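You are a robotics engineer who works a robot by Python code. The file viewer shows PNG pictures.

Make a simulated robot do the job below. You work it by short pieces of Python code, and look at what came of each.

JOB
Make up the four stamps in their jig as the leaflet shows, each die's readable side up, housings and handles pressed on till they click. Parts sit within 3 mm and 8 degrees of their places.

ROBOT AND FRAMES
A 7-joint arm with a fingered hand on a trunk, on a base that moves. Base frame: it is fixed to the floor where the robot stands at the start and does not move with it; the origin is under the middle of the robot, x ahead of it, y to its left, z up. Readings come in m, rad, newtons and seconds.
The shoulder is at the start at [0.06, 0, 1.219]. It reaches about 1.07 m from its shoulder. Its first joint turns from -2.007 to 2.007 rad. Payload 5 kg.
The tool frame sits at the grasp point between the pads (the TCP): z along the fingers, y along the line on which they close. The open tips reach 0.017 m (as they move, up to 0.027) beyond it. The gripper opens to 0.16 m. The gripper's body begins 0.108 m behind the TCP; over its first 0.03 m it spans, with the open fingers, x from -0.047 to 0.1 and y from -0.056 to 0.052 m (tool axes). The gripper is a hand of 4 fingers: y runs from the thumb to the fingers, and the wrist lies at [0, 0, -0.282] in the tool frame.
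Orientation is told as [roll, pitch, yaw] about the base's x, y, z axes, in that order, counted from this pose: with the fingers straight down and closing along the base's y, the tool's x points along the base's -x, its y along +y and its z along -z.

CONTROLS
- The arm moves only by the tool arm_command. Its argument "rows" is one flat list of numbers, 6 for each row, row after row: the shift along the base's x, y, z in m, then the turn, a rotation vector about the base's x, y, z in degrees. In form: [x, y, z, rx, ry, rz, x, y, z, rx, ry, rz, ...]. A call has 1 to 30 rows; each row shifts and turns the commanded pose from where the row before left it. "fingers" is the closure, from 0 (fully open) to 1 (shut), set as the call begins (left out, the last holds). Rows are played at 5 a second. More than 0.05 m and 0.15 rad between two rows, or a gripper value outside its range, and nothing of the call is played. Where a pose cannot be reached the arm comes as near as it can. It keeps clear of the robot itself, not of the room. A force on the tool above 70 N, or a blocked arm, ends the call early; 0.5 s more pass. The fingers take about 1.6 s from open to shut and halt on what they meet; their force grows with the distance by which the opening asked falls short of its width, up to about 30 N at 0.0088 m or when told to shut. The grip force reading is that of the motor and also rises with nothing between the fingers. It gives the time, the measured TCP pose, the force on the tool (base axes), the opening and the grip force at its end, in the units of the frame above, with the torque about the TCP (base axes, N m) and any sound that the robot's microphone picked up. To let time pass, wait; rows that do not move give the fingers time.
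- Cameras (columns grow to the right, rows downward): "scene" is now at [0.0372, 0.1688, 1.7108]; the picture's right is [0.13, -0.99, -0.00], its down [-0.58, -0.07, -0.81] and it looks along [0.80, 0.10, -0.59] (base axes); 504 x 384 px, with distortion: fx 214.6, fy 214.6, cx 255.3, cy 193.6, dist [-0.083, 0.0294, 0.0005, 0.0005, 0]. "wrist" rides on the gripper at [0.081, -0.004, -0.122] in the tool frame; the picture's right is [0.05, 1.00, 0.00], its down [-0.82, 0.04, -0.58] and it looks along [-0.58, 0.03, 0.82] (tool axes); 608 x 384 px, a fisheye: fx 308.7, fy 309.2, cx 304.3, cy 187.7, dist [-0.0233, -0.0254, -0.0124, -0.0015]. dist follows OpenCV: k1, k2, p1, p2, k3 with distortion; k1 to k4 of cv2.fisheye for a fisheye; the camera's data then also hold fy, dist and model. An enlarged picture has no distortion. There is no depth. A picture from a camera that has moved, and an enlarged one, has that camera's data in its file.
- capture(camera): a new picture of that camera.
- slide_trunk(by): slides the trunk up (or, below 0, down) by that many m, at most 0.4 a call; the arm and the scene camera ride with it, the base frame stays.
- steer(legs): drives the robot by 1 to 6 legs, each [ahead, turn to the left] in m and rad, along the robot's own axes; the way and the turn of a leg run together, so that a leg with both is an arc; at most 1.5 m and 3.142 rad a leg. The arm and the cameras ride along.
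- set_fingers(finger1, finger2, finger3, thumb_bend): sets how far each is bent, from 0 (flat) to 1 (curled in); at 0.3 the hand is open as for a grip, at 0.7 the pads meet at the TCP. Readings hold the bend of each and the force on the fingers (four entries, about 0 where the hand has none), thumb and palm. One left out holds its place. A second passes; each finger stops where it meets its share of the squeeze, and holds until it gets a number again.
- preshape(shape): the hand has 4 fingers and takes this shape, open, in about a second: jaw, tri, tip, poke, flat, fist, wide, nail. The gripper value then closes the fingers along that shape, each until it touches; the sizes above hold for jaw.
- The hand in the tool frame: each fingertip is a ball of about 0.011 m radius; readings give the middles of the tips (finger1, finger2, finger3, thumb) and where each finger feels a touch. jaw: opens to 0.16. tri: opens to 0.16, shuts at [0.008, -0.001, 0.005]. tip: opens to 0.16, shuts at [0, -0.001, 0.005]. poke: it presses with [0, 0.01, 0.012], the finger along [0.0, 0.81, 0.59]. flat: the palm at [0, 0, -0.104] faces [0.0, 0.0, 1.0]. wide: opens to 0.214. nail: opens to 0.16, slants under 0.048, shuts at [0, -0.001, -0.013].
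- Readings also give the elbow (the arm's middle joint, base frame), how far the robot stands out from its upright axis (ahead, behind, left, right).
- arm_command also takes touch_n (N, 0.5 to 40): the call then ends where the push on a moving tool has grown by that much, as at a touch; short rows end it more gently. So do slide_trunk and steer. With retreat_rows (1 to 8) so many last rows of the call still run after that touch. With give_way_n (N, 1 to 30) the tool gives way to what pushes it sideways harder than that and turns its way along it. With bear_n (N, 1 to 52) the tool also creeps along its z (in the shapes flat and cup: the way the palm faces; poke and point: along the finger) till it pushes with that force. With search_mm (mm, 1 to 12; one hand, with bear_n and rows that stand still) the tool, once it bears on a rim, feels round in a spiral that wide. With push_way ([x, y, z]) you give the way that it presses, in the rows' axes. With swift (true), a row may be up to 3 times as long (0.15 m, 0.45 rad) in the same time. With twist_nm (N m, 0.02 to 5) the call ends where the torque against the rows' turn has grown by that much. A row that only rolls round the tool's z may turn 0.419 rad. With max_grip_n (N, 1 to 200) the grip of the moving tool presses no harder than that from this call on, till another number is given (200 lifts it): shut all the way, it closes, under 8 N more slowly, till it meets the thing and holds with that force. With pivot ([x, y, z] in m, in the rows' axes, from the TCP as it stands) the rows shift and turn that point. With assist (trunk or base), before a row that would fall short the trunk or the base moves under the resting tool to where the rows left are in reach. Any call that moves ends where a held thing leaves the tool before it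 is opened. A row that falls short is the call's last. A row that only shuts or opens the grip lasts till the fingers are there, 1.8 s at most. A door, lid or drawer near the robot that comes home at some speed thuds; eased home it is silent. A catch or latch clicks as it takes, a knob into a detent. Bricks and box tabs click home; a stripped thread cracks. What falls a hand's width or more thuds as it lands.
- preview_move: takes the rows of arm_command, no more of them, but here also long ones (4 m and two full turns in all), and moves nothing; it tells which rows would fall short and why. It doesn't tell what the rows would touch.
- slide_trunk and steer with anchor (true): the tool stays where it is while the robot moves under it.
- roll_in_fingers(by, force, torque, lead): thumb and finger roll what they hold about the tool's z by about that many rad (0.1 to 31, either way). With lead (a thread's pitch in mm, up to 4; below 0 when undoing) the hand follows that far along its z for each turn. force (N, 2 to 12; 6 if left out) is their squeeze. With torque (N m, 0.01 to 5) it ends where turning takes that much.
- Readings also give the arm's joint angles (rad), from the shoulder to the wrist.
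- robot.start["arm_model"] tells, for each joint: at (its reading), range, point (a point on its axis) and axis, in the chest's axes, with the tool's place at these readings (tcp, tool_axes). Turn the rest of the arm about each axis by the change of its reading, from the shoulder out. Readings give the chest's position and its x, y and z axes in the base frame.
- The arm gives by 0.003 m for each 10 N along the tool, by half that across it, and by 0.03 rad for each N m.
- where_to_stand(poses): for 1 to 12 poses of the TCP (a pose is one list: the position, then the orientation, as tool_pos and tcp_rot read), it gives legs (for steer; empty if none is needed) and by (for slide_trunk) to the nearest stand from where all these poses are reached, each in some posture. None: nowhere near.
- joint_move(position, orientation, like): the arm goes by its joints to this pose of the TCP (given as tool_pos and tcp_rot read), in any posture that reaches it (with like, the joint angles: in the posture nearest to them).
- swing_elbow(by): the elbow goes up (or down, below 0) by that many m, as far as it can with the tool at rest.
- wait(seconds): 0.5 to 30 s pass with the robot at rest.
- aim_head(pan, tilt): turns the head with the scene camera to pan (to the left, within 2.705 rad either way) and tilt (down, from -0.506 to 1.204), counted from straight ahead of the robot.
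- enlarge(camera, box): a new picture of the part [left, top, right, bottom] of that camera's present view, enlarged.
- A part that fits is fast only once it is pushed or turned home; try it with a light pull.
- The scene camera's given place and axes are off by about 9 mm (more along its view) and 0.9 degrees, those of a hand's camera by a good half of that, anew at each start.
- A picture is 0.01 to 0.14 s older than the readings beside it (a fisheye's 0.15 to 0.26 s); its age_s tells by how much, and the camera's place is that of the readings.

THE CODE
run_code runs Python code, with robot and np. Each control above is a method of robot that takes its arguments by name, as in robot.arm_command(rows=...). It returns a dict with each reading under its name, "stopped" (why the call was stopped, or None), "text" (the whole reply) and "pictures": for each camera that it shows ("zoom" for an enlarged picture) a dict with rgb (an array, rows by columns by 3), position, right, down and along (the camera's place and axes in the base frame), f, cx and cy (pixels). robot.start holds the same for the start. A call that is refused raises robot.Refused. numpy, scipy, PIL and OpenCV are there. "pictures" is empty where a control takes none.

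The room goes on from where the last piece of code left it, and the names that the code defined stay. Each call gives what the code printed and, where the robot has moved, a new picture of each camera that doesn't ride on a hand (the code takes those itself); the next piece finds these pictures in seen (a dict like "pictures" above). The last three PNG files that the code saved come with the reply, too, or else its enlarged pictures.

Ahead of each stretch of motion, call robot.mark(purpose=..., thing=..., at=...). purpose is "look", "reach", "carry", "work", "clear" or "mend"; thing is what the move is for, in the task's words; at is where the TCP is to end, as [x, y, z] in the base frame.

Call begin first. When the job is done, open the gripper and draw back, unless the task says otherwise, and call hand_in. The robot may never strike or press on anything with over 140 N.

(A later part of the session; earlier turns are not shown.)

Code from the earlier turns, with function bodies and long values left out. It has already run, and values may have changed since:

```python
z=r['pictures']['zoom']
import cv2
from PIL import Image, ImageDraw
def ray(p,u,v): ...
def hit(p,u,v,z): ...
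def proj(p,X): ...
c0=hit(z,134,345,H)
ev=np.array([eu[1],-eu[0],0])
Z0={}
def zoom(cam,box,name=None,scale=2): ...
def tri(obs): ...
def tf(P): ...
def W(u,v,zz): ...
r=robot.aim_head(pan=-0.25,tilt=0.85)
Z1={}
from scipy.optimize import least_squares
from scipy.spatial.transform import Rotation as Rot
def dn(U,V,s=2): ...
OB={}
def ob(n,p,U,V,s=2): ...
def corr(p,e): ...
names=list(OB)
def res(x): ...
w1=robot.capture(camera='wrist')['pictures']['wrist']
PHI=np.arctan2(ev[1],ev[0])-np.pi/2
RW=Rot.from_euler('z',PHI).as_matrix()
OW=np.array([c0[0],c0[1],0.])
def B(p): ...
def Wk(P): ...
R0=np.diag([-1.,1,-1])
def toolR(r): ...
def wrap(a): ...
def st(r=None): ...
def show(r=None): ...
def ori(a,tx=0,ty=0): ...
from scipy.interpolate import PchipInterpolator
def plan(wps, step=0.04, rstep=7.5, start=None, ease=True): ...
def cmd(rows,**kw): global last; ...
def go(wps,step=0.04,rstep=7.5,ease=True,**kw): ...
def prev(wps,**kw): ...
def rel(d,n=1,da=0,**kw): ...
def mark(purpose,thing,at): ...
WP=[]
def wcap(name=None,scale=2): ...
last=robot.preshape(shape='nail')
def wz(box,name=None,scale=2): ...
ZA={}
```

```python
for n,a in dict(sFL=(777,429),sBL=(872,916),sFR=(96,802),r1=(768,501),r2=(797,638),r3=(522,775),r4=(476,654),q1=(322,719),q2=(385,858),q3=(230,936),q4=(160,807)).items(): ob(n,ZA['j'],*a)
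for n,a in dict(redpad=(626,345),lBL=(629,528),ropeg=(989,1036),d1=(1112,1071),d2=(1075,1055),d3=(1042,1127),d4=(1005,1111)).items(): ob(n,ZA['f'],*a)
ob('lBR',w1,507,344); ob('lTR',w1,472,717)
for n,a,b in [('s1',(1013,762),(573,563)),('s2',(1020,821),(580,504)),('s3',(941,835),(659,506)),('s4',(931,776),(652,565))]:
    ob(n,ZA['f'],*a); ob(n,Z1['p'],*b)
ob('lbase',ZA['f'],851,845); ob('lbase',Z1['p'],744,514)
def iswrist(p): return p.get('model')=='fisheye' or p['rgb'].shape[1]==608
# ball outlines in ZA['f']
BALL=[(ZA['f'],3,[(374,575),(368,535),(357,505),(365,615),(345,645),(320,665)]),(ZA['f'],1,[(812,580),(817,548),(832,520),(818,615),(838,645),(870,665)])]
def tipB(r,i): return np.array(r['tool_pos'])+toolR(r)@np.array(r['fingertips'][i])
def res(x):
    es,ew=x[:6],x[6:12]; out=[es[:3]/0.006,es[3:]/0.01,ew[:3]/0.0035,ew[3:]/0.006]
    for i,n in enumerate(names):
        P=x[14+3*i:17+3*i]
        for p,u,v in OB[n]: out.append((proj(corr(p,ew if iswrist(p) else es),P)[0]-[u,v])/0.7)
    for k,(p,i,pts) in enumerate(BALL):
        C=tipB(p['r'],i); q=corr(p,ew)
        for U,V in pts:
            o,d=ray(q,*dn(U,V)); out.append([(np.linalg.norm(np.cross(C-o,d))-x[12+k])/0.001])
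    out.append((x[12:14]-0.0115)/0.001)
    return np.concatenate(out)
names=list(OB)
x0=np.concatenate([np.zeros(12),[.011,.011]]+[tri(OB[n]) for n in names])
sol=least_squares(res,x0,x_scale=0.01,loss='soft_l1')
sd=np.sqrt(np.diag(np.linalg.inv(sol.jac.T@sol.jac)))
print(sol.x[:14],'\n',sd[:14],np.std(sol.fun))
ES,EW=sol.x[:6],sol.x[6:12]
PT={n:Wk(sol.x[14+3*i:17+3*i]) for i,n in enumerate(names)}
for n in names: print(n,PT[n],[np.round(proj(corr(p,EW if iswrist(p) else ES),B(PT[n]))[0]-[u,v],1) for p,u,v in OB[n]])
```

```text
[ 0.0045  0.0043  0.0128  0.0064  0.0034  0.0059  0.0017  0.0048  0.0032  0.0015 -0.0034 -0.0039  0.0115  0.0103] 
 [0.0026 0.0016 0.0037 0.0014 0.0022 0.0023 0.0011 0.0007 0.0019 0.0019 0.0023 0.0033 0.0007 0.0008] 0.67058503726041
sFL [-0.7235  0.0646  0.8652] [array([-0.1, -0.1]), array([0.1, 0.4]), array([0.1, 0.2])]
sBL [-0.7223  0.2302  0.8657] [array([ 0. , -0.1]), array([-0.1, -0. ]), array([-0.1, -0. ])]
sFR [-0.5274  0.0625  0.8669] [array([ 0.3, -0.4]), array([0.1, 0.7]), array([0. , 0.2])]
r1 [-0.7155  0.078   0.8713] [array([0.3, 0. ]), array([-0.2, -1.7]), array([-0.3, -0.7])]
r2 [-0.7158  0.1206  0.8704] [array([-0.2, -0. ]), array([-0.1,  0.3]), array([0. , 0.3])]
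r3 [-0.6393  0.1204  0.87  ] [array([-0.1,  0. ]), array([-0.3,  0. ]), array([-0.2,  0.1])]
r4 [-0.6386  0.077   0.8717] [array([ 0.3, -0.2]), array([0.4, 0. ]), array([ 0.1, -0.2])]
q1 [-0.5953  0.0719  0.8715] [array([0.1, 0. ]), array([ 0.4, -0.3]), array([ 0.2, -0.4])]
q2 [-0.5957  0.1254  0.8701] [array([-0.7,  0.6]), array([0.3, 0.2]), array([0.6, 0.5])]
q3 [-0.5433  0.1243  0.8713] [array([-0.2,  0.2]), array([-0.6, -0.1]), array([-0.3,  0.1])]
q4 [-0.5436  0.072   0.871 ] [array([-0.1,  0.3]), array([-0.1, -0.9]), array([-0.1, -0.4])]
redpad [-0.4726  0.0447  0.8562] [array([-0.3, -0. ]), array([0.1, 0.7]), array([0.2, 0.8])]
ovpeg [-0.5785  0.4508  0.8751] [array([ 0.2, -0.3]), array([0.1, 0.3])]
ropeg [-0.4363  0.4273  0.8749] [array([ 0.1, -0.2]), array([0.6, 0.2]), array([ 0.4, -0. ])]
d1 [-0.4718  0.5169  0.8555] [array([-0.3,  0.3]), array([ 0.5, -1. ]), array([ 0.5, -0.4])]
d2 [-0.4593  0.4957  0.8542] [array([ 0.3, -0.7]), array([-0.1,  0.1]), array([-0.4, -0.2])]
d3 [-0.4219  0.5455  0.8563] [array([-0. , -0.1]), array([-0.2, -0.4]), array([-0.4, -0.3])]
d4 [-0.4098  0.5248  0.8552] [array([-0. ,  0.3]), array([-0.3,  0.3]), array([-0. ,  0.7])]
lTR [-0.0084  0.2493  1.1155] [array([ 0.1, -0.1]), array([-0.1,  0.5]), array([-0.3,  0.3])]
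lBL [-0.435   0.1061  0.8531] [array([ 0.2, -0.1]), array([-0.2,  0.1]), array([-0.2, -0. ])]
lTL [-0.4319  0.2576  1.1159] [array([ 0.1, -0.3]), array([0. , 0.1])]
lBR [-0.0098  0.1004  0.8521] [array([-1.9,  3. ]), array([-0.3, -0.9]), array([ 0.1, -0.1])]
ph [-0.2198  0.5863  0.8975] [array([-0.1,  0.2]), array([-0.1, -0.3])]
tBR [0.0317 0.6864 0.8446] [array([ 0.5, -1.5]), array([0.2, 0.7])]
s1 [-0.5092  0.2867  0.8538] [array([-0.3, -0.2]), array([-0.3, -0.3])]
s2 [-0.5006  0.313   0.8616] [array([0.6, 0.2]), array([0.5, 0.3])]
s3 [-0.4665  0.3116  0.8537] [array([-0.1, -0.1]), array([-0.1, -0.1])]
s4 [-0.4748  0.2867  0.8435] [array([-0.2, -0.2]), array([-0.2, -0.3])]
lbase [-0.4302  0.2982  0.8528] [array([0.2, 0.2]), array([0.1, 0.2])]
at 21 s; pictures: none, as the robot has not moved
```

```python
for n in ('s1','s2','s3','s4'): OB.pop(n)
names=list(OB)
def cc(p): return corr(p,EW if iswrist(p) else ES)
def Bv(P): return OW+np.asarray(P,float)@RW.T
def ortho(p,x0,x1,y0,y1,zz,ppm=2000):
    xs=np.arange(x0,x1,1/ppm); ys=np.arange(y1,y0,-1/ppm); X,Y=np.meshgrid(xs,ys)
    P=Bv(np.stack([X.ravel(),Y.ravel(),np.full(X.size,zz)],1))
    uv=proj(cc(p),P).reshape(X.shape+(2,)).astype(np.float32)
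    return cv2.remap(p['rgb'],uv[...,0],uv[...,1],cv2.INTER_CUBIC),(x0,y1,ppm)
def grid(im,g,d=0.05):
    x0,y1,ppm=g; im=Image.fromarray(im); D=ImageDraw.Draw(im,'RGBA')
    for x in np.arange(np.ceil(x0/d)*d,x0+im.width/ppm,d):
        u=(x-x0)*ppm; D.line([u,0,u,im.height],fill=(0,255,255,60)); D.text((u+2,2),'%.3f'%x,fill=(255,255,0))
    for y in np.arange(np.floor(y1/d)*d,y1-im.height/ppm,-d):
        v=(y1-y)*ppm; D.line([0,v,im.width,v],fill=(0,255,255,60)); D.text((2,v+2),'%.3f'%y,fill=(255,255,0))
    return im
def comp(ps,*a,**k):
    out=None
    for p in ps:
        im,g=ortho(p,*a,**k)
        if out is None: out=im
        else:
            m=out.sum(2)<=0; out[m]=im[m]
    return out,g
grid(*comp([Z0['a'],Z0['b'],Z0['c'],Z0['d'],z],-0.76,0.05,-0.03,0.70,0.855,ppm=1700)).save('a.png')
grid(*comp([Z1['j'],Z1['p'],Z1['r'],Z1['t']],-0.76,0.05,-0.03,0.70,0.855,ppm=1700)).save('b.png')
```

```text
at 21 s; pictures: a.png, b.png
```

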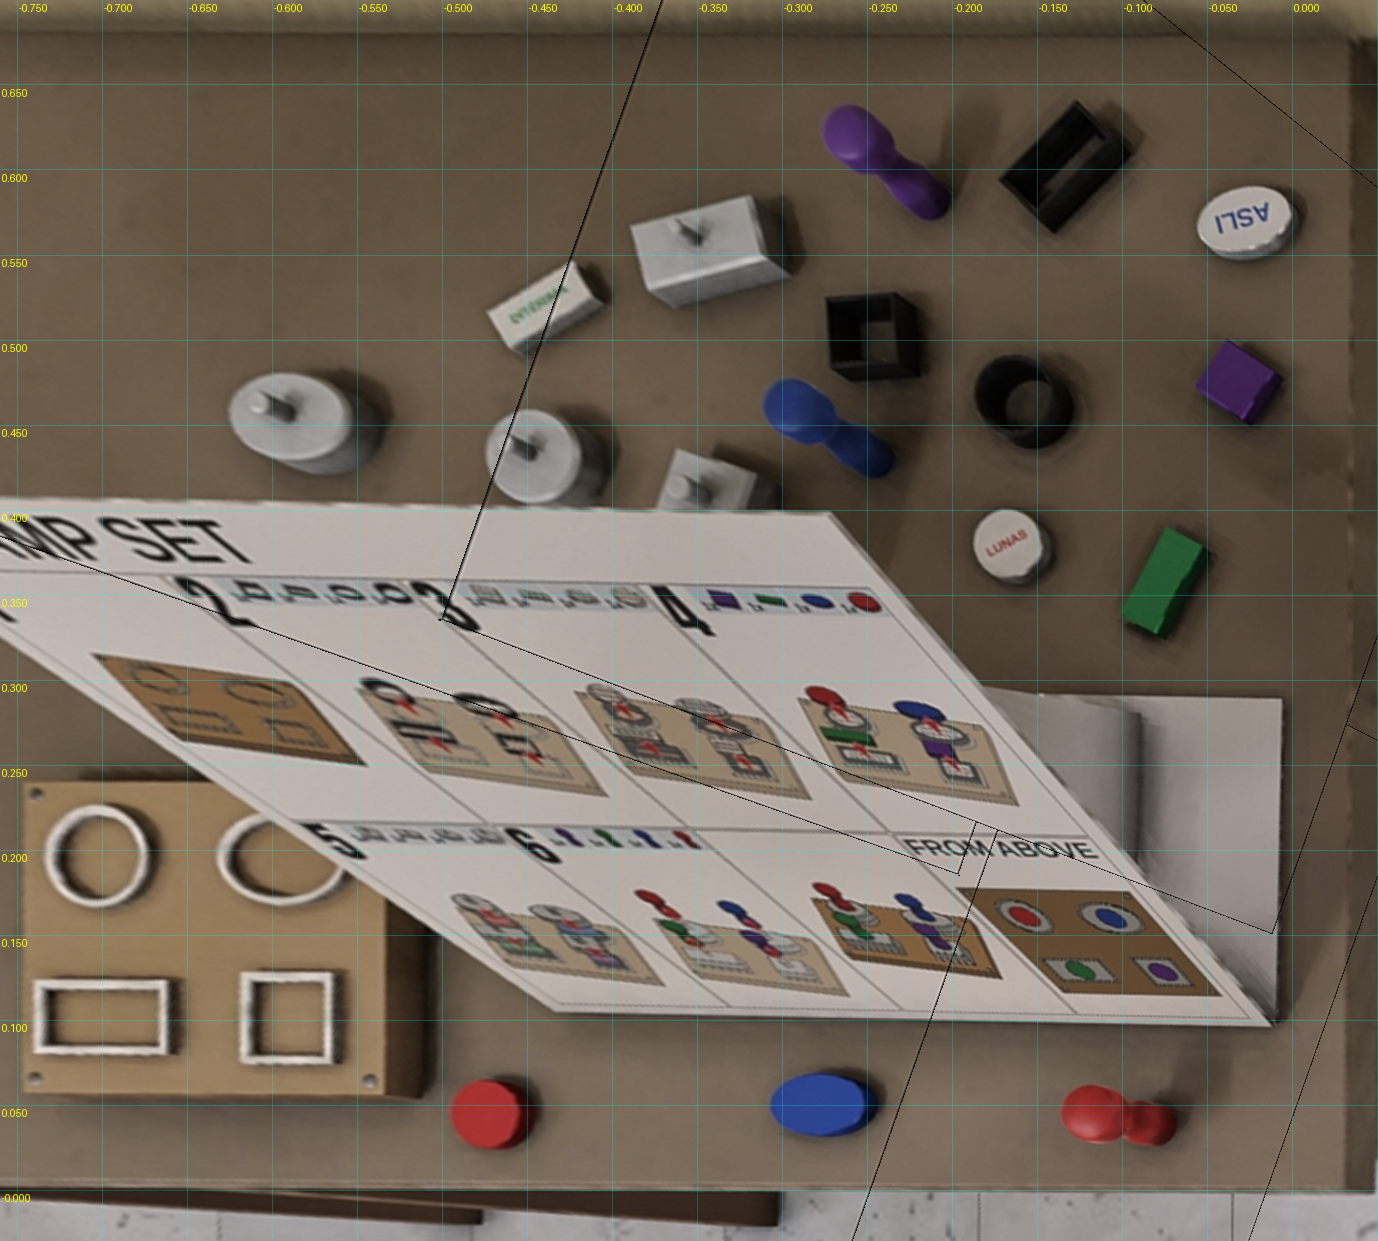

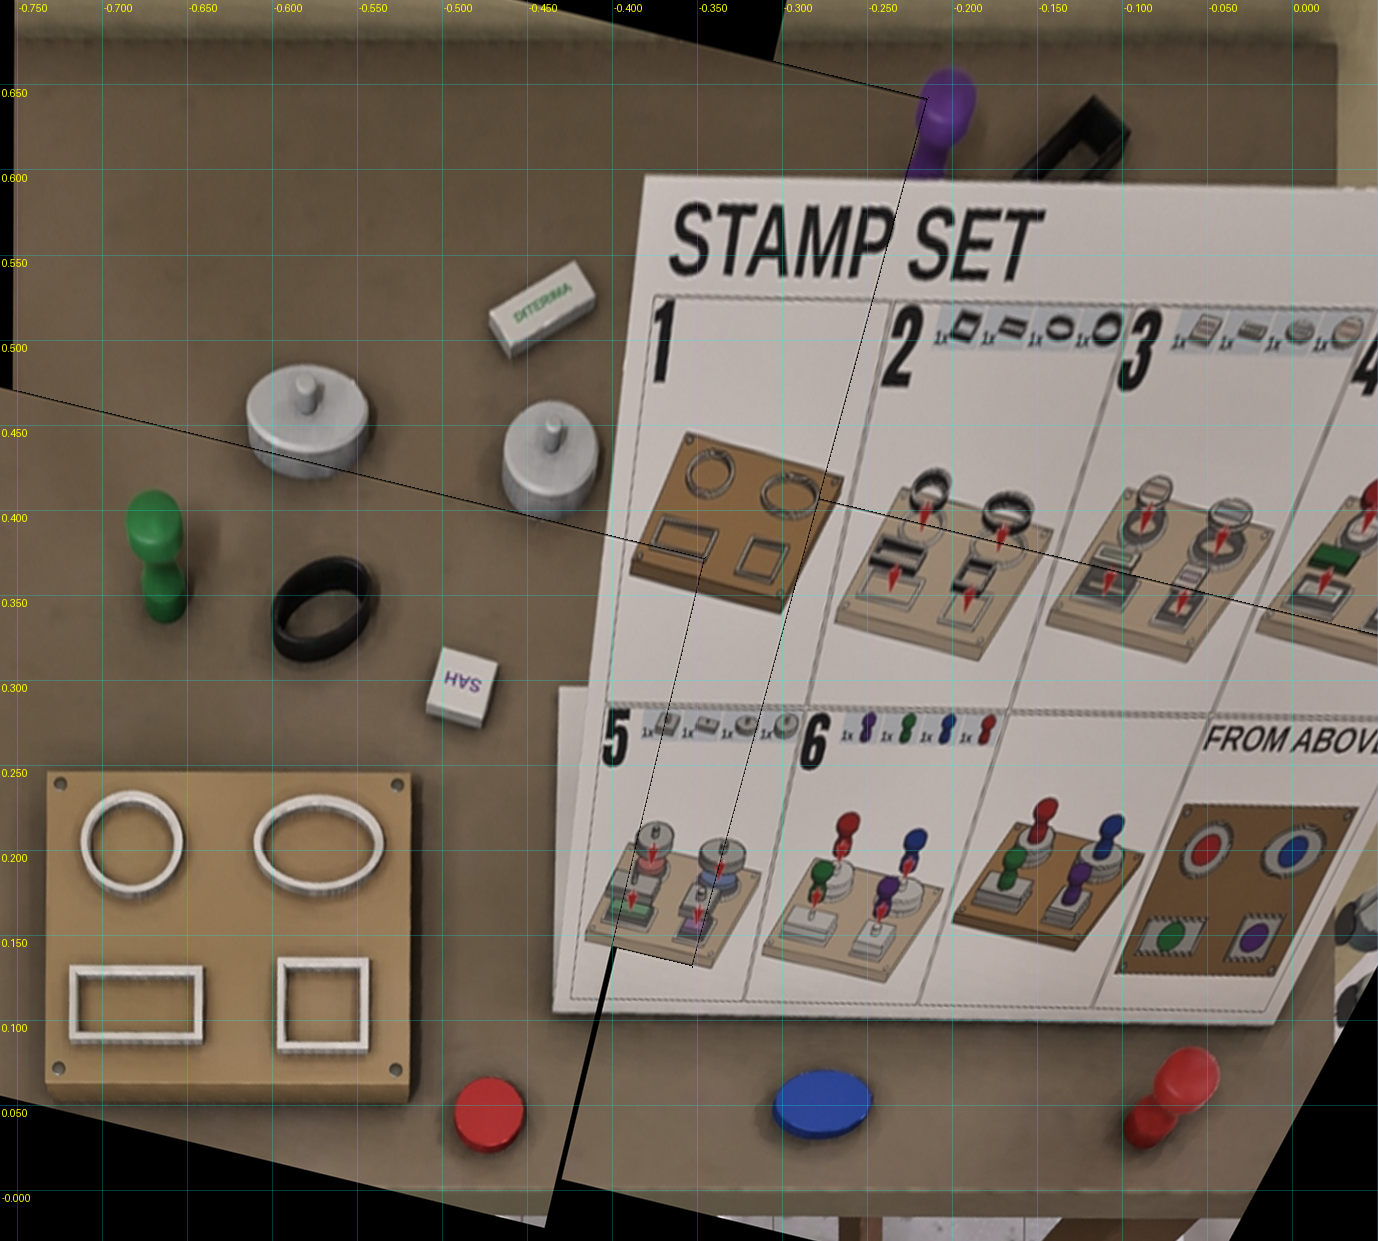

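```python
print('leg',[Wk(hit(cc(Z1['g']),*dn(*a),0)) for a in [(416,288),(427,310),(446,305)]],[Wk(hit(cc(ZA['f']),*dn(*a),0)) for a in [(275,192),(306,229)]])
def chest(r=None):
    r=r or last; ax=np.array(r['chest axes']); 
    return Wk(r['chest position']),np.degrees(np.arctan2(ax[0][1] if False else ax[1][0],ax[0][0])-PHI)
print(chest())
def vprev(base,wps,dz=0):
    cp,ch=chest(); Xb,Yb,hb=base; Rr=Rot.from_euler('z',ch-hb,degrees=True)
    p0,Rw=st(); a=Rw.as_euler('xyz',degrees=True)[2]; rows=[]
    for w in wps:
        p=Rr.apply([w[0]-Xb,w[1]-Yb,0])+[cp[0],cp[1],w[2]-dz]; an=w[3]+wrap(ch-hb)
        rows.append(np.r_[RW@(p-p0),0,0,an-a]); p0=p; a=an
    t=robot.preview_move(rows=[float(x) for x in np.ravel(rows)])['text']
    return ' | '.join(l for l in t.split('\n') if not l.startswith('fingertips') and not l.startswith('at '))
T=dict(sq180=(-.5695,.098,.885,180),sq90=(-.5695,.098,.885,90),sq0=(-.5695,.098,.885,0),rect180=(-.677,.099,.885,180),oval180=(-.571,.194,.885,180),asli=(-.029,.570,.865,195),rring=(-.133,.601,.866,226),redpad=(-.4726,.045,.866,90))
for base in [(-.34,-.16,90),(-.33,-.19,75),(-.30,-.22,75)]:
  for dz in (0,):
    print(base,dz)
    for n,t in T.items(): print('  ',n,vprev(base,[(t[0],t[1],1.1,t[3]),t],dz))
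```

```text
leg [array([-0.0393,  0.0802,  0.    ]), array([-0.0345,  0.0343,  0.    ]), array([0.0056, 0.0346, 0.    ])] [array([-0.0482,  0.0392,  0.    ]), array([-0.0497,  0.0849,  0.    ])]
(array([-0.413 , -0.4979,  1.2197]), np.float64(216.52973626361077))
(-0.34, -0.16, 90) 0
   sq180 would fall short: row 1, 2 (row 1: joint 4 at its end (1 is at the shoulder); short by 0.628 m and 3.421 rad; the last pose is in reach with the trunk moved by -0.25 m; with assist the robot looks for a place from which the rows are in reach)
   sq90 would fall short: row 1, 2 (row 1: joint 4 at its end (1 is at the shoulder); short by 0.629 m and 2.182 rad; the last pose is in reach with the trunk moved by -0.2 m; with assist the robot looks for a place from which the rows are in reach)
   sq0 would fall short: row 1, 2 (row 1: joint 4 at its end (1 is at the shoulder); short by 0.628 m and 0.977 rad; the last pose is in reach with the trunk moved by -0.2 m; with assist the robot looks for a place from which the rows are in reach)
   rect180 would fall short: row 1, 2 (row 1: joint 4 at its end (1 is at the shoulder); short by 0.725 m and 3.543 rad; no clear posture reaches the last pose from here; it does with the base -0.1 m ahead and 0.0 to the left and the trunk moved by -0.15; it does with the tool turned by [0.227, -0.122, 0.0] rad about the base axes; with assist the robot looks for a place from which the rows are in reach)
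   oval180 would fall short: row 1, 2 (row 1: joint 4 at its end (1 is at the shoulder); short by 0.68 m and 3.456 rad; the last pose is in reach with the trunk moved by -0.3 m; with assist the robot looks for a place from which the rows are in reach)
   asli would fall short: row 1, 2 (row 1: joint 7 at its end (1 is at the shoulder); short by 0.175 m and 0.873 rad; no clear posture reaches the last pose from here; it does with the tool turned by [0.506, -0.105, 0.0] rad about the base axes; with assist the robot looks for a place from which the rows are in reach)
   rring would fall short: row 1, 2 (row 1: joint 7 at its end (1 is at the shoulder); short by 0.229 m and 1.204 rad; no clear posture reaches the last pose from here; it does with the tool turned by [0.471, -0.227, 0.0] rad about the base axes; with assist the robot looks for a place from which the rows are in reach)
   redpad would fall short: row 1, 2 (row 1: joint 4 at its end (1 is at the shoulder); short by 0.52 m and 2.094 rad; the last pose is in reach with the trunk moved by -0.05 m; with assist the robot looks for a place from which the rows are in reach)
(-0.33, -0.19, 75) 0
   sq180 would fall short: row 1, 2 (row 1: joint 4 at its end (1 is at the shoulder); short by 0.676 m and 3.7 rad; the last pose is in reach with the trunk moved by -0.3 m; with assist the robot looks for a place from which the rows are in reach)
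   sq90 would fall short: row 1, 2 (row 1: joint 4 at its end (1 is at the shoulder); short by 0.678 m and 2.461 rad; the last pose is in reach with the trunk moved by -0.25 m; with assist the robot looks for a place from which the rows are in reach)
   sq0 would fall short: row 1, 2 (row 1: joint 4 at its end (1 is at the shoulder); short by 0.676 m and 1.204 rad; the last pose is in reach with the trunk moved by -0.3 m; with assist the robot looks for a place from which the rows are in reach)
   rect180 would fall short: row 1, 2 (row 1: joint 4 at its end (1 is at the shoulder); short by 0.761 m and 3.805 rad; no clear posture reaches the last pose from here; it does with the base -0.1 m ahead and 0.0 to the left; it does with the tool turned by [0.262, -0.052, 0.0] rad about the base axes; with assist the robot looks for a place from which the rows are in reach)
   oval180 would fall short: row 1, 2 (row 1: joint 4 at its end (1 is at the shoulder); short by 0.743 m and 3.752 rad; no clear posture reaches the last pose from here; it does with the base -0.1 m ahead and 0.0 to the left and the trunk moved by -0.3; it does with the tool turned by [0.506, -0.105, 0.0] rad about the base axes; with assist the robot looks for a place from which the rows are in reach)
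   asli would fall short: row 1, 2 (row 1: joint 7 at its end (1 is at the shoulder); short by 0.193 m and 0.908 rad; no clear posture reaches the last pose from here; it does with the base -0.45 m ahead and 0.0 to the left; with assist the robot looks for a place from which the rows are in reach)
   rring would fall short: row 1, 2 (row 1: joint 7 at its end (1 is at the shoulder); short by 0.245 m and 1.222 rad; no clear posture reaches the last pose from here; it does with the base -0.3 m ahead and 0.0 to the left; with assist the robot looks for a place from which the rows are in reach)
   redpad would fall short: row 1, 2 (row 1: joint 4 at its end (1 is at the shoulder); short by 0.57 m and 2.374 rad; the last pose is in reach with the trunk moved by 0.05 m; with assist the robot looks for a place from which the rows are in reach)
(-0.3, -0.22, 75) 0
   sq180 would fall short: row 1, 2 (row 1: joint 4 at its end (1 is at the shoulder); short by 0.719 m and 3.752 rad; no clear posture reaches the last pose from here; it does with the base -0.1 m ahead and 0.0 to the left; it does with the tool turned by [0.262, -0.052, 0.0] rad about the base axes; with assist the robot looks for a place from which the rows are in reach)
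   sq90 would fall short: row 1, 2 (row 1: joint 4 at its end (1 is at the shoulder); short by 0.72 m and 2.496 rad; no clear posture reaches the last pose from here; it does with the base -0.1 m ahead and 0.0 to the left; it does with the tool turned by [0.262, -0.052, 0.0] rad about the base axes; with assist the robot looks for a place from which the rows are in reach)
   sq0 would fall short: row 1, 2 (row 1: joint 4 at its end (1 is at the shoulder); short by 0.718 m and 1.204 rad; no clear posture reaches the last pose from here; it does with the base -0.1 m ahead and 0.0 to the left; it does with the tool turned by [0.262, -0.052, 0.0] rad about the base axes; with assist the robot looks for a place from which the rows are in reach)
   rect180 would fall short: row 1, 2 (row 1: joint 4 at its end (1 is at the shoulder); short by 0.802 m and 3.84 rad; no clear posture reaches the last pose from here; it does with the base -0.1 m ahead and 0.0 to the left; it does with the tool turned by [0.262, -0.052, 0.0] rad about the base axes; with assist the robot looks for a place from which the rows are in reach)
   oval180 would fall short: row 1, 2 (row 1: joint 4 at its end (1 is at the shoulder); short by 0.787 m and 3.805 rad; no clear posture reaches the last pose from here; it does with the tool turned by [0.506, -0.105, 0.0] rad about the base axes; with assist the robot looks for a place from which the rows are in reach)
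   asli would fall short: row 1, 2 (row 1: joint 7 at its end (1 is at the shoulder); short by 0.198 m and 0.89 rad; no clear posture reaches the last pose from here; it does with the base -0.45 m ahead and 0.0 to the left; with assist the robot looks for a place from which the rows are in reach)
   rring would fall short: row 1, 2 (row 1: joint 7 at its end (1 is at the shoulder); short by 0.246 m and 1.187 rad; no clear posture reaches the last pose from here; it does with the base -0.3 m ahead and 0.0 to the left; with assist the robot looks for a place from which the rows are in reach)
   redpad would fall short: row 1, 2 (row 1: joint 4 at its end (1 is at the shoulder); short by 0.613 m and 2.409 rad; no clear posture reaches the last pose from here; it does with the base -0.6 m ahead and 0.0 to the left and the trunk moved by 0.15; it does with the tool turned by [-0.052, -0.262, 0.0] rad about the base axes; with assist the robot looks for a place from which the rows are in reach)
at 21 s; pictures: scene
```

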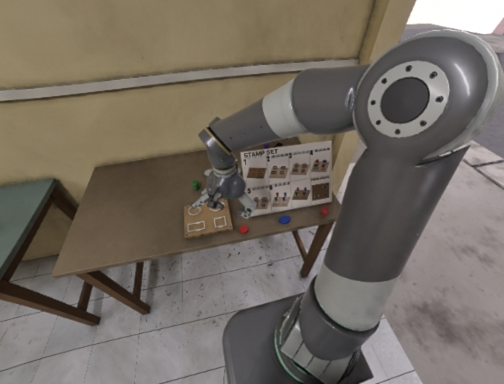

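```python
def chest(r=None):
    r=r or last; ax=np.array(r['chest axes']); 
    return Wk(r['chest position']),wrap(np.degrees(np.arctan2(ax[0][1],ax[0][0])-PHI))
print(chest())
T=dict(sq180=(-.5695,.098,.885,180),sq90=(-.5695,.098,.885,90),sq0=(-.5695,.098,.885,0),rect180=(-.677,.099,.885,180),oval180=(-.571,.194,.885,180),asli=(-.029,.570,.865,15),rring=(-.133,.601,.866,46),redpad=(-.4726,.045,.866,90))
for base in [(-.34,-.16,90),(-.33,-.19,75),(-.30,-.22,75)]:
  for dz in (0,):
    print(base,dz)
    for n,t in T.items(): print('  ',n,vprev(base,[(t[0],t[1],1.0,t[3]),t],dz)[:230])
```

```text
(array([-0.413 , -0.4979,  1.2197]), np.float64(91.07435082340942))
(-0.34, -0.16, 90) 0
   sq180 would fall short: row 1, 2 (row 1: the arm would meet the robot's body; short by 0.01 m and 0.087 rad; another posture of the arm reaches the last pose; with assist the robot looks for a place from which the rows are in reach)
   sq90 every row is in reach
   sq0 every row is in reach
   rect180 every row is in reach
   oval180 every row is in reach
   asli every row is in reach
   rring every row is in reach
   redpad would fall short: row 1, 2 (row 1: joint 4 at its end (1 is at the shoulder); short by 0.115 m and 0.244 rad; the last pose is in reach with the trunk moved by -0.3 m; with assist the robot looks for a place from which the rows ar
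(-0.33, -0.19, 75) 0
   sq180 every row is in reach
   sq90 every row is in reach
   sq0 every row is in reach
   rect180 every row is in reach
   oval180 every row is in reach
   asli every row is in reach
   rring every row is in reach
   redpad would fall short: row 1, 2 (row 1: joint 4 at its end (1 is at the shoulder); short by 0.112 m and 0.314 rad; the last pose is in reach with the trunk moved by -0.25 m; with assist the robot looks for a place from which the rows a
(-0.3, -0.22, 75) 0
   sq180 every row is in reach
   sq90 every row is in reach
   sq0 every row is in reach
   rect180 every row is in reach
   oval180 every row is in reach
   asli every row is in reach
   rring every row is in reach
   redpad would fall short: row 1, 2 (row 1: joint 4 at its end (1 is at the shoulder); short by 0.044 m and 0.122 rad; the last pose is in reach with the trunk moved by 0.05 m; with assist the robot looks for a place from which the rows ar
at 21 s; pictures: scene
```

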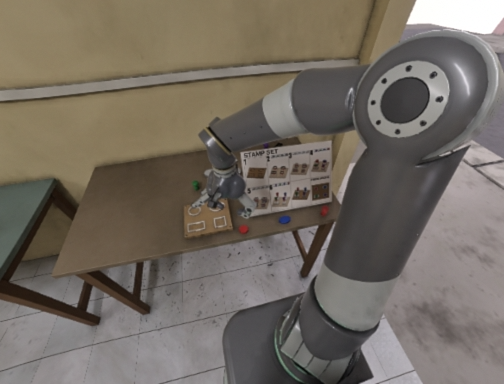

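```python
mark('reach','oval ring',(-0.62,0.14,1.03))
last=robot.preshape(shape='tip')
go([(-0.62,0.12,1.03,40)],fingers=0.67)
wB=wcap('a.png'); ZB={}
ZB['a']=wz([150,20,450,320],'b.png')
ZB['s']=zoom('scene',[160,140,260,216],'c.png')
print(last['fingertips'],last['bend'])
```

```text
t 23.3 stop None | p [-0.6192  0.1196  1.0298] rpy [-0.   0.1 40. ] F [-0.3  0.3 -1.2] w 0.0664 grip 0.1
   tips [-0.0001, 0.0382, 0.0059] [0.0, -0.0509, 0.004] ff [0.0, 0.0, 0.1, 0.0, 0.0, 0.0] q [0.236, 0.778, 0.836, 1.592, -0.984, 1.251, -0.25] elbow [-0.3793 -0.1505  1.472 ] chest [-0.4125 -0.4975  1.2195] 91.1
   >> joints allow a turn about the tool's z of: [5.411, -2.793]
[[0.0298, 0.125, -0.0152], [-0.0001, 0.0382, 0.0059], [-0.0297, 0.125, -0.0152], [0.0, -0.0509, 0.004]] [0.01, 0.56, 0.01, 0.51]
at 24 s; pictures: scene, a.png, b.png, c.png
```

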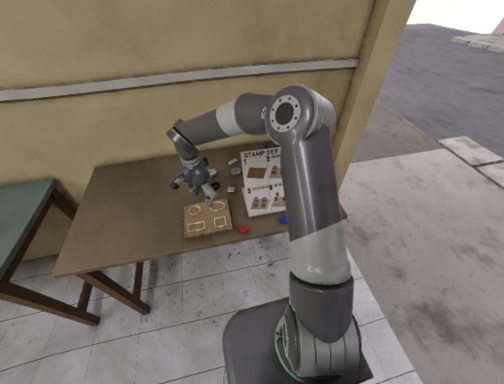

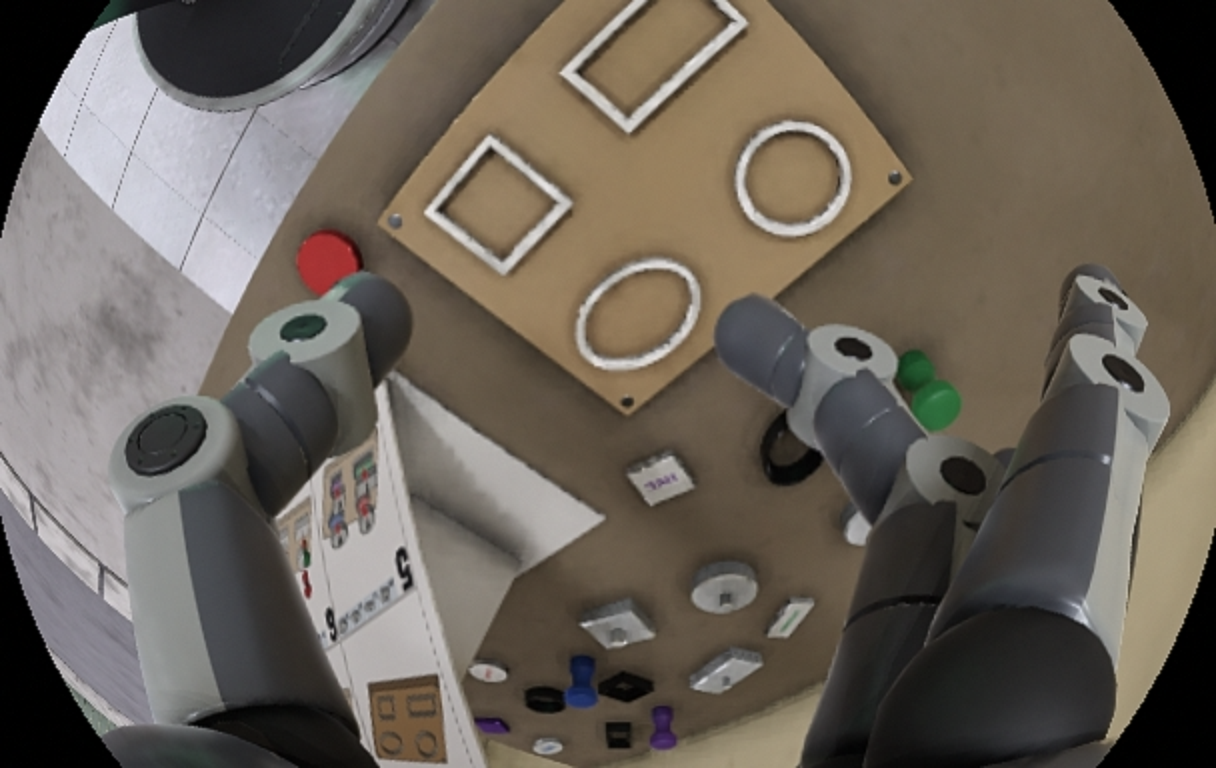

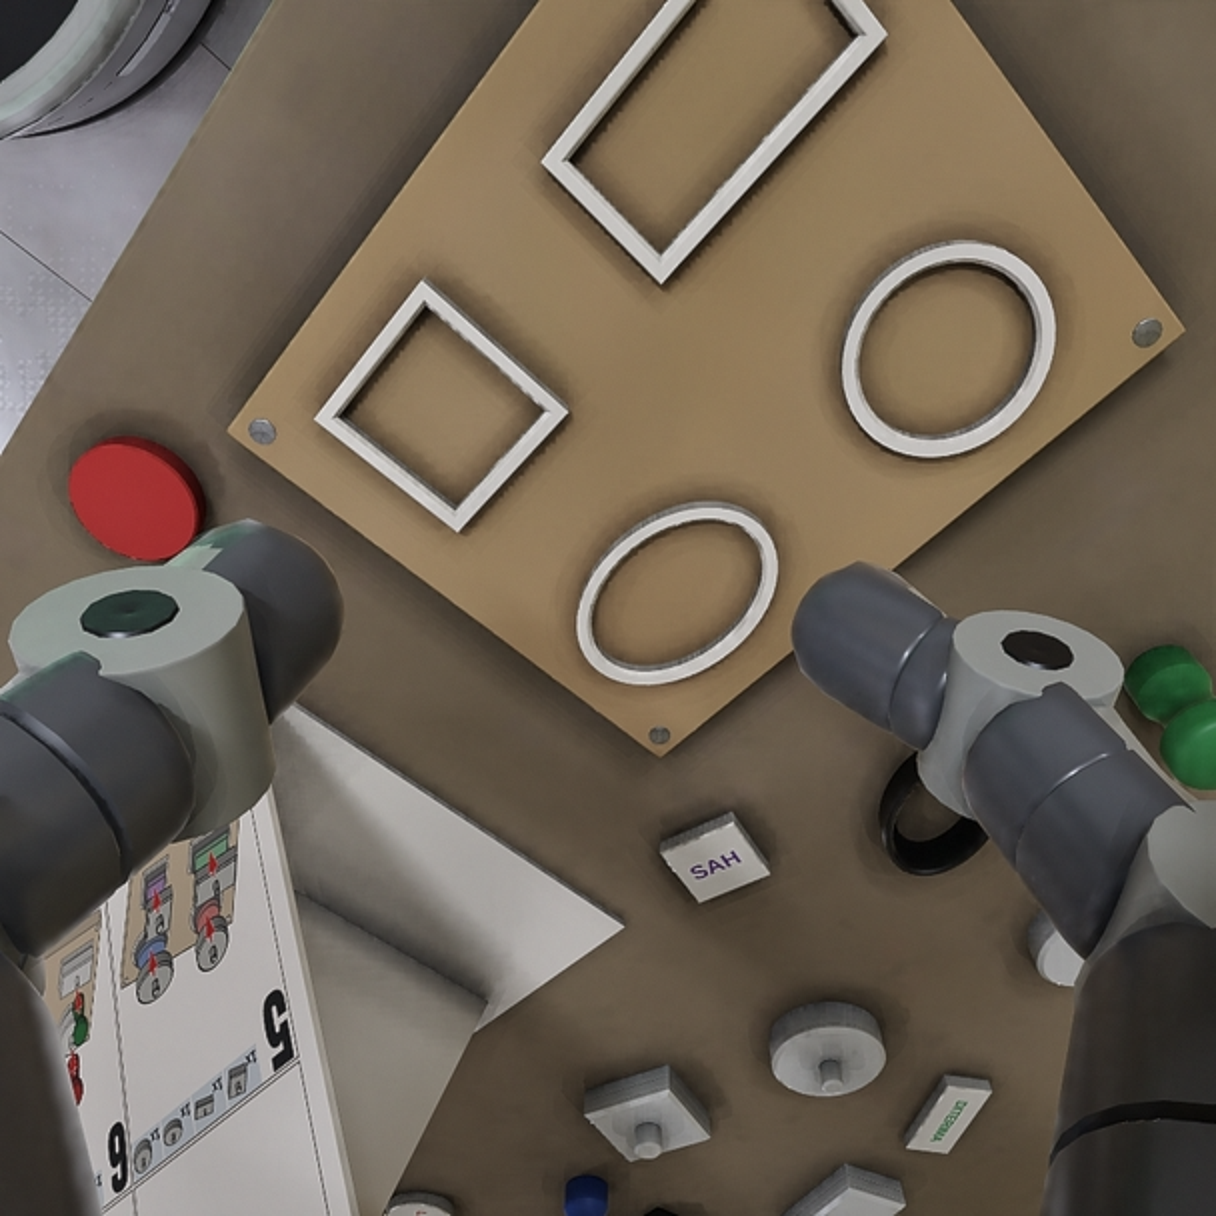

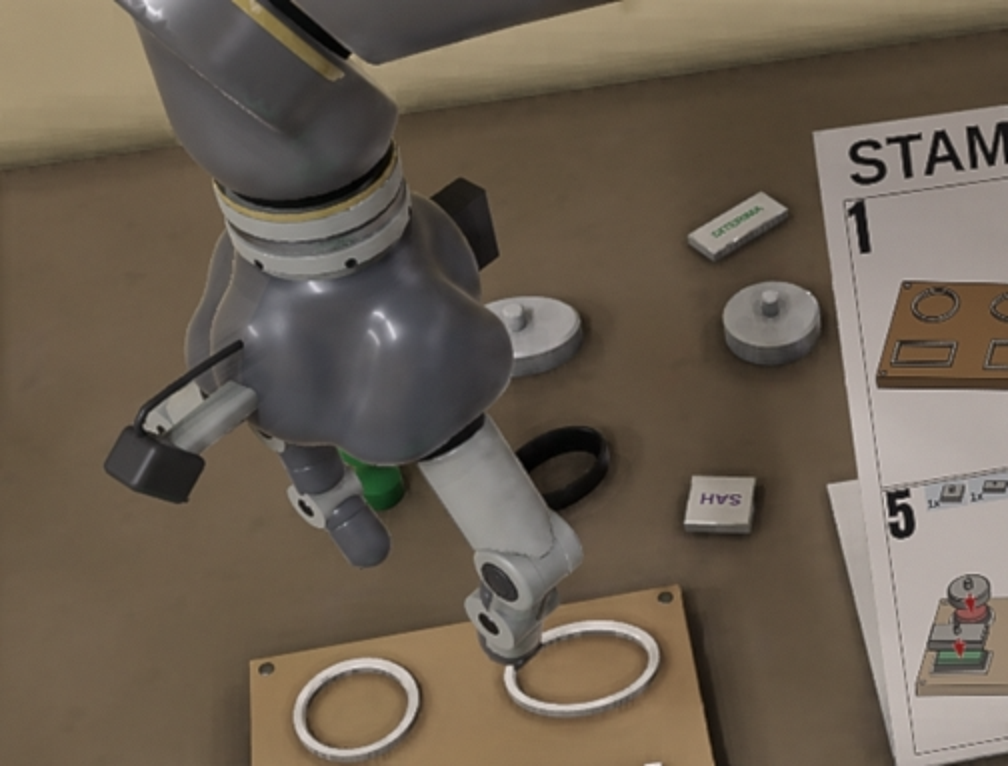

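```python
rr=robot.capture(camera='wrist'); print(rr['text'])
for n,a in dict(sBL=(1147,332),sFR=(262,431),sBR=(659,735),r2=(887,34),r3=(662,284),r4=(541,161),q1=(425,281),q2=(569,411),q3=(458,531),q4=(314,417),lbase=(624,927),ropeg=(833,1083),d1=(991,1091),d2=(943,1088),d3=(949,1153),d4=(905,1149)).items(): ob(n,ZB['a'],*a)
ob('sBR',Z1['j'],669,277)
names=list(OB)
def ba():
    global ES,EW,PT,sol,names
    names=[n for n in OB if len(OB[n])>1]
    x0=np.concatenate([ES,EW,[.0115,.0105]]+[B(PT[n]) if n in PT else tri([(cc(p),u,v) for p,u,v in OB[n]]) for n in names])
    sol=least_squares(res,x0,x_scale=0.01,loss='soft_l1')
    sd=np.sqrt(np.diag(np.linalg.inv(sol.jac.T@sol.jac)))
    print(sol.x[:14],'\n',sd[:14],np.std(sol.fun))
    ES,EW=sol.x[:6],sol.x[6:12]
    PT={n:Wk(sol.x[14+3*i:17+3*i]) for i,n in enumerate(names)}
    for n in names: print(n,PT[n],*[np.round(proj(cc(p),B(PT[n]))[0]-[u,v],1) for p,u,v in OB[n]])
ba()
```

```text
taken
[ 0.003   0.0062  0.0249  0.009   0.0037  0.0086  0.004   0.0047  0.0073 -0.0013 -0.0054 -0.0005  0.0137  0.0092] 
 [0.0026 0.0015 0.0031 0.0014 0.0021 0.002  0.0012 0.0006 0.0016 0.0019 0.0022 0.0024 0.001  0.0008] 1.0828791818517518
sFL [-0.72    0.0659  0.8694] [-0.   0.3] [ 0.3 -0. ] [ 0.2 -0. ]
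sBL [-0.7179  0.2277  0.8707] [-1.5  0.1] [0.7 0.4] [-0.1 -0.1] [1.2 0.4]
sFR [-0.5273  0.0637  0.8702] [ 0.2 -0.6] [-0.2  0.6] [-0.6  0.5] [ 0.1 -0.2]
r1 [-0.7119  0.079   0.8756] [0.2 0.3] [ 0.  -2.2] [-0.1 -0.7]
r2 [-0.7117  0.1203  0.8755] [-0.9  0.1] [ 0.7 -0.1] [-0.3  0.5] [ 0.6 -0.5]
r3 [-0.6369  0.1203  0.8744] [-0.7 -0. ] [-0.1 -0.1] [-0.6  0.5] [ 0.3 -0.4]
r4 [-0.637   0.0784  0.8747] [0.6 0.2] [-0.1  0. ] [ 0.3 -0.1] [-0.3  0.1]
q1 [-0.5944  0.0738  0.8737] [0.9 0.7] [-0.2 -0.3] [ 0.2 -0. ] [-0.5 -0.2]
q2 [-0.5942  0.1248  0.8746] [-1.7  0.1] [0.2 0.4] [0.1 0.5] [0.3 0.1]
q3 [-0.5428  0.1244  0.8747] [-0.6  0.1] [-0.9  0.1] [-0.8  0.3] [0.3 0.1]
q4 [-0.5433  0.0727  0.8745] [-0.5  0.1] [-0.5 -0.7] [-0.8 -0.4] [0.3 0.1]
redpad [-0.4735  0.0463  0.8589] [ 0. -0.] [-0.5  1. ] [-0.2  0.9]
ovpeg [-0.5766  0.4478  0.8782] [ 0.1 -0.2] [0.1 0.2]
ropeg [-0.4361  0.4245  0.8776] [ 0.1 -0.3] [0.7 0.1] [0.5 0.4] [-0.1 -0.8]
d1 [-0.4704  0.5122  0.8592] [-0.7  0.2] [ 1.3 -1. ] [0.  0.1] [ 0.7 -0.8]
d2 [-0.4581  0.4913  0.8579] [-0.1 -0.8] [0.7 0. ] [-0.8  0.4] [ 1.8 -3.6]
d3 [-0.4215  0.5414  0.8596] [ 0.1 -0.5] [-0.  -0.6] [-0.2  0. ] [-0.3 -1.5]
d4 [-0.4094  0.5204  0.8589] [-0.1 -0.1] [0.3 0. ] [-0.2  1.4] [ 0.3 -2.9]
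lTR [-0.0129  0.2481  1.1136] [0.1 0. ] [0.5 0.1] [1.8 0. ]
lBL [-0.4362  0.1068  0.8557] [ 0.4 -0.2] [-0.5  0.4] [-0.4  0.1]
lTL [-0.4322  0.2565  1.1148] [-0.1  0.1] [-0. -0.]
lBR [-0.014   0.1026  0.8506] [-0.4  4. ] [ 0.1 -0.6] [ 1.5 -0. ]
ph [-0.2218  0.5818  0.8989] [-0.  0.] [-0.  -0.1]
tBR [0.0267 0.6802 0.8472] [ 0.5 -2.2] [0.2 0.7]
lbase [-0.4308  0.2958  0.8568] [0.1 0.8] [0.1 0.2] [-0.1 -0.5]
sBR [-0.5259  0.2256  0.8721] [0.1 0.4] [-0.1  0.5]
at 24 s; pictures: none, as the robot has not moved
```

```python
print(rr.keys())
ZB['b']=wz([150,20,450,320],'b.png')
print({k:v for k,v in ZB['b'].items() if k not in('r','rgb')}); print({k:v for k,v in ZB['a'].items() if k not in('r','rgb')})
g=lambda p: cv2.cvtColor(p['rgb'],cv2.COLOR_RGB2GRAY)
pts=np.array([dn(*a) for a in [(1147,332),(262,431),(659,735),(662,284),(833,1083)]],np.float32)
q,_,_=cv2.calcOpticalFlowPyrLK(g(ZB['a']),g(ZB['b']),pts,None); print(q-pts)
for p in (ZA['j'],ZB['a'],ZB['b'],w1):
    r_=p.get('r',r); R=toolR(r_); print(R.T@(p['position']-r_['tool_pos']),R.T@p['right'],R.T@p['along'])
```

```text
dict_keys(['stopped', 'text', 'taken', 'pictures'])
{'position': array([1.2432, 0.5874, 1.1524]), 'right': array([ 0.9348, -0.3553,  0.0003]), 'down': array([-0.2891, -0.7602,  0.5818]), 'along': array([-0.2066, -0.5439, -0.8133]), 'f': 493.4, 'cx': 315.0, 'cy': 347.9, 'age_s': 0.228}
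{'position': array([1.2432, 0.5874, 1.1524]), 'right': array([ 0.9348, -0.3553,  0.0003]), 'down': array([-0.2891, -0.7602,  0.5818]), 'along': array([-0.2066, -0.5439, -0.8133]), 'f': 493.4, 'cx': 315.0, 'cy': 347.9, 'age_s': 0.228}
[[-0.0139 -0.0099]
 [ 0.0052 -0.0175]
 [ 0.0104 -0.0366]
 [-0.0003 -0.0207]
 [-0.0272  0.0043]]
[ 0.0814 -0.0027 -0.1205] [ 0.0528  0.9986 -0.0016] [-0.5758  0.0317  0.8169]
[ 0.0838 -0.003  -0.1225] [ 0.053   0.9986 -0.0002] [-0.5818  0.0309  0.8127]
[ 0.0838 -0.003  -0.1225] [ 0.053   0.9986 -0.0002] [-0.5818  0.0309  0.8127]
[ 0.0815 -0.0034 -0.1226] [0.0521 0.9987 0.0007] [-0.5762  0.0295  0.8167]
at 24 s; pictures: b.png
```

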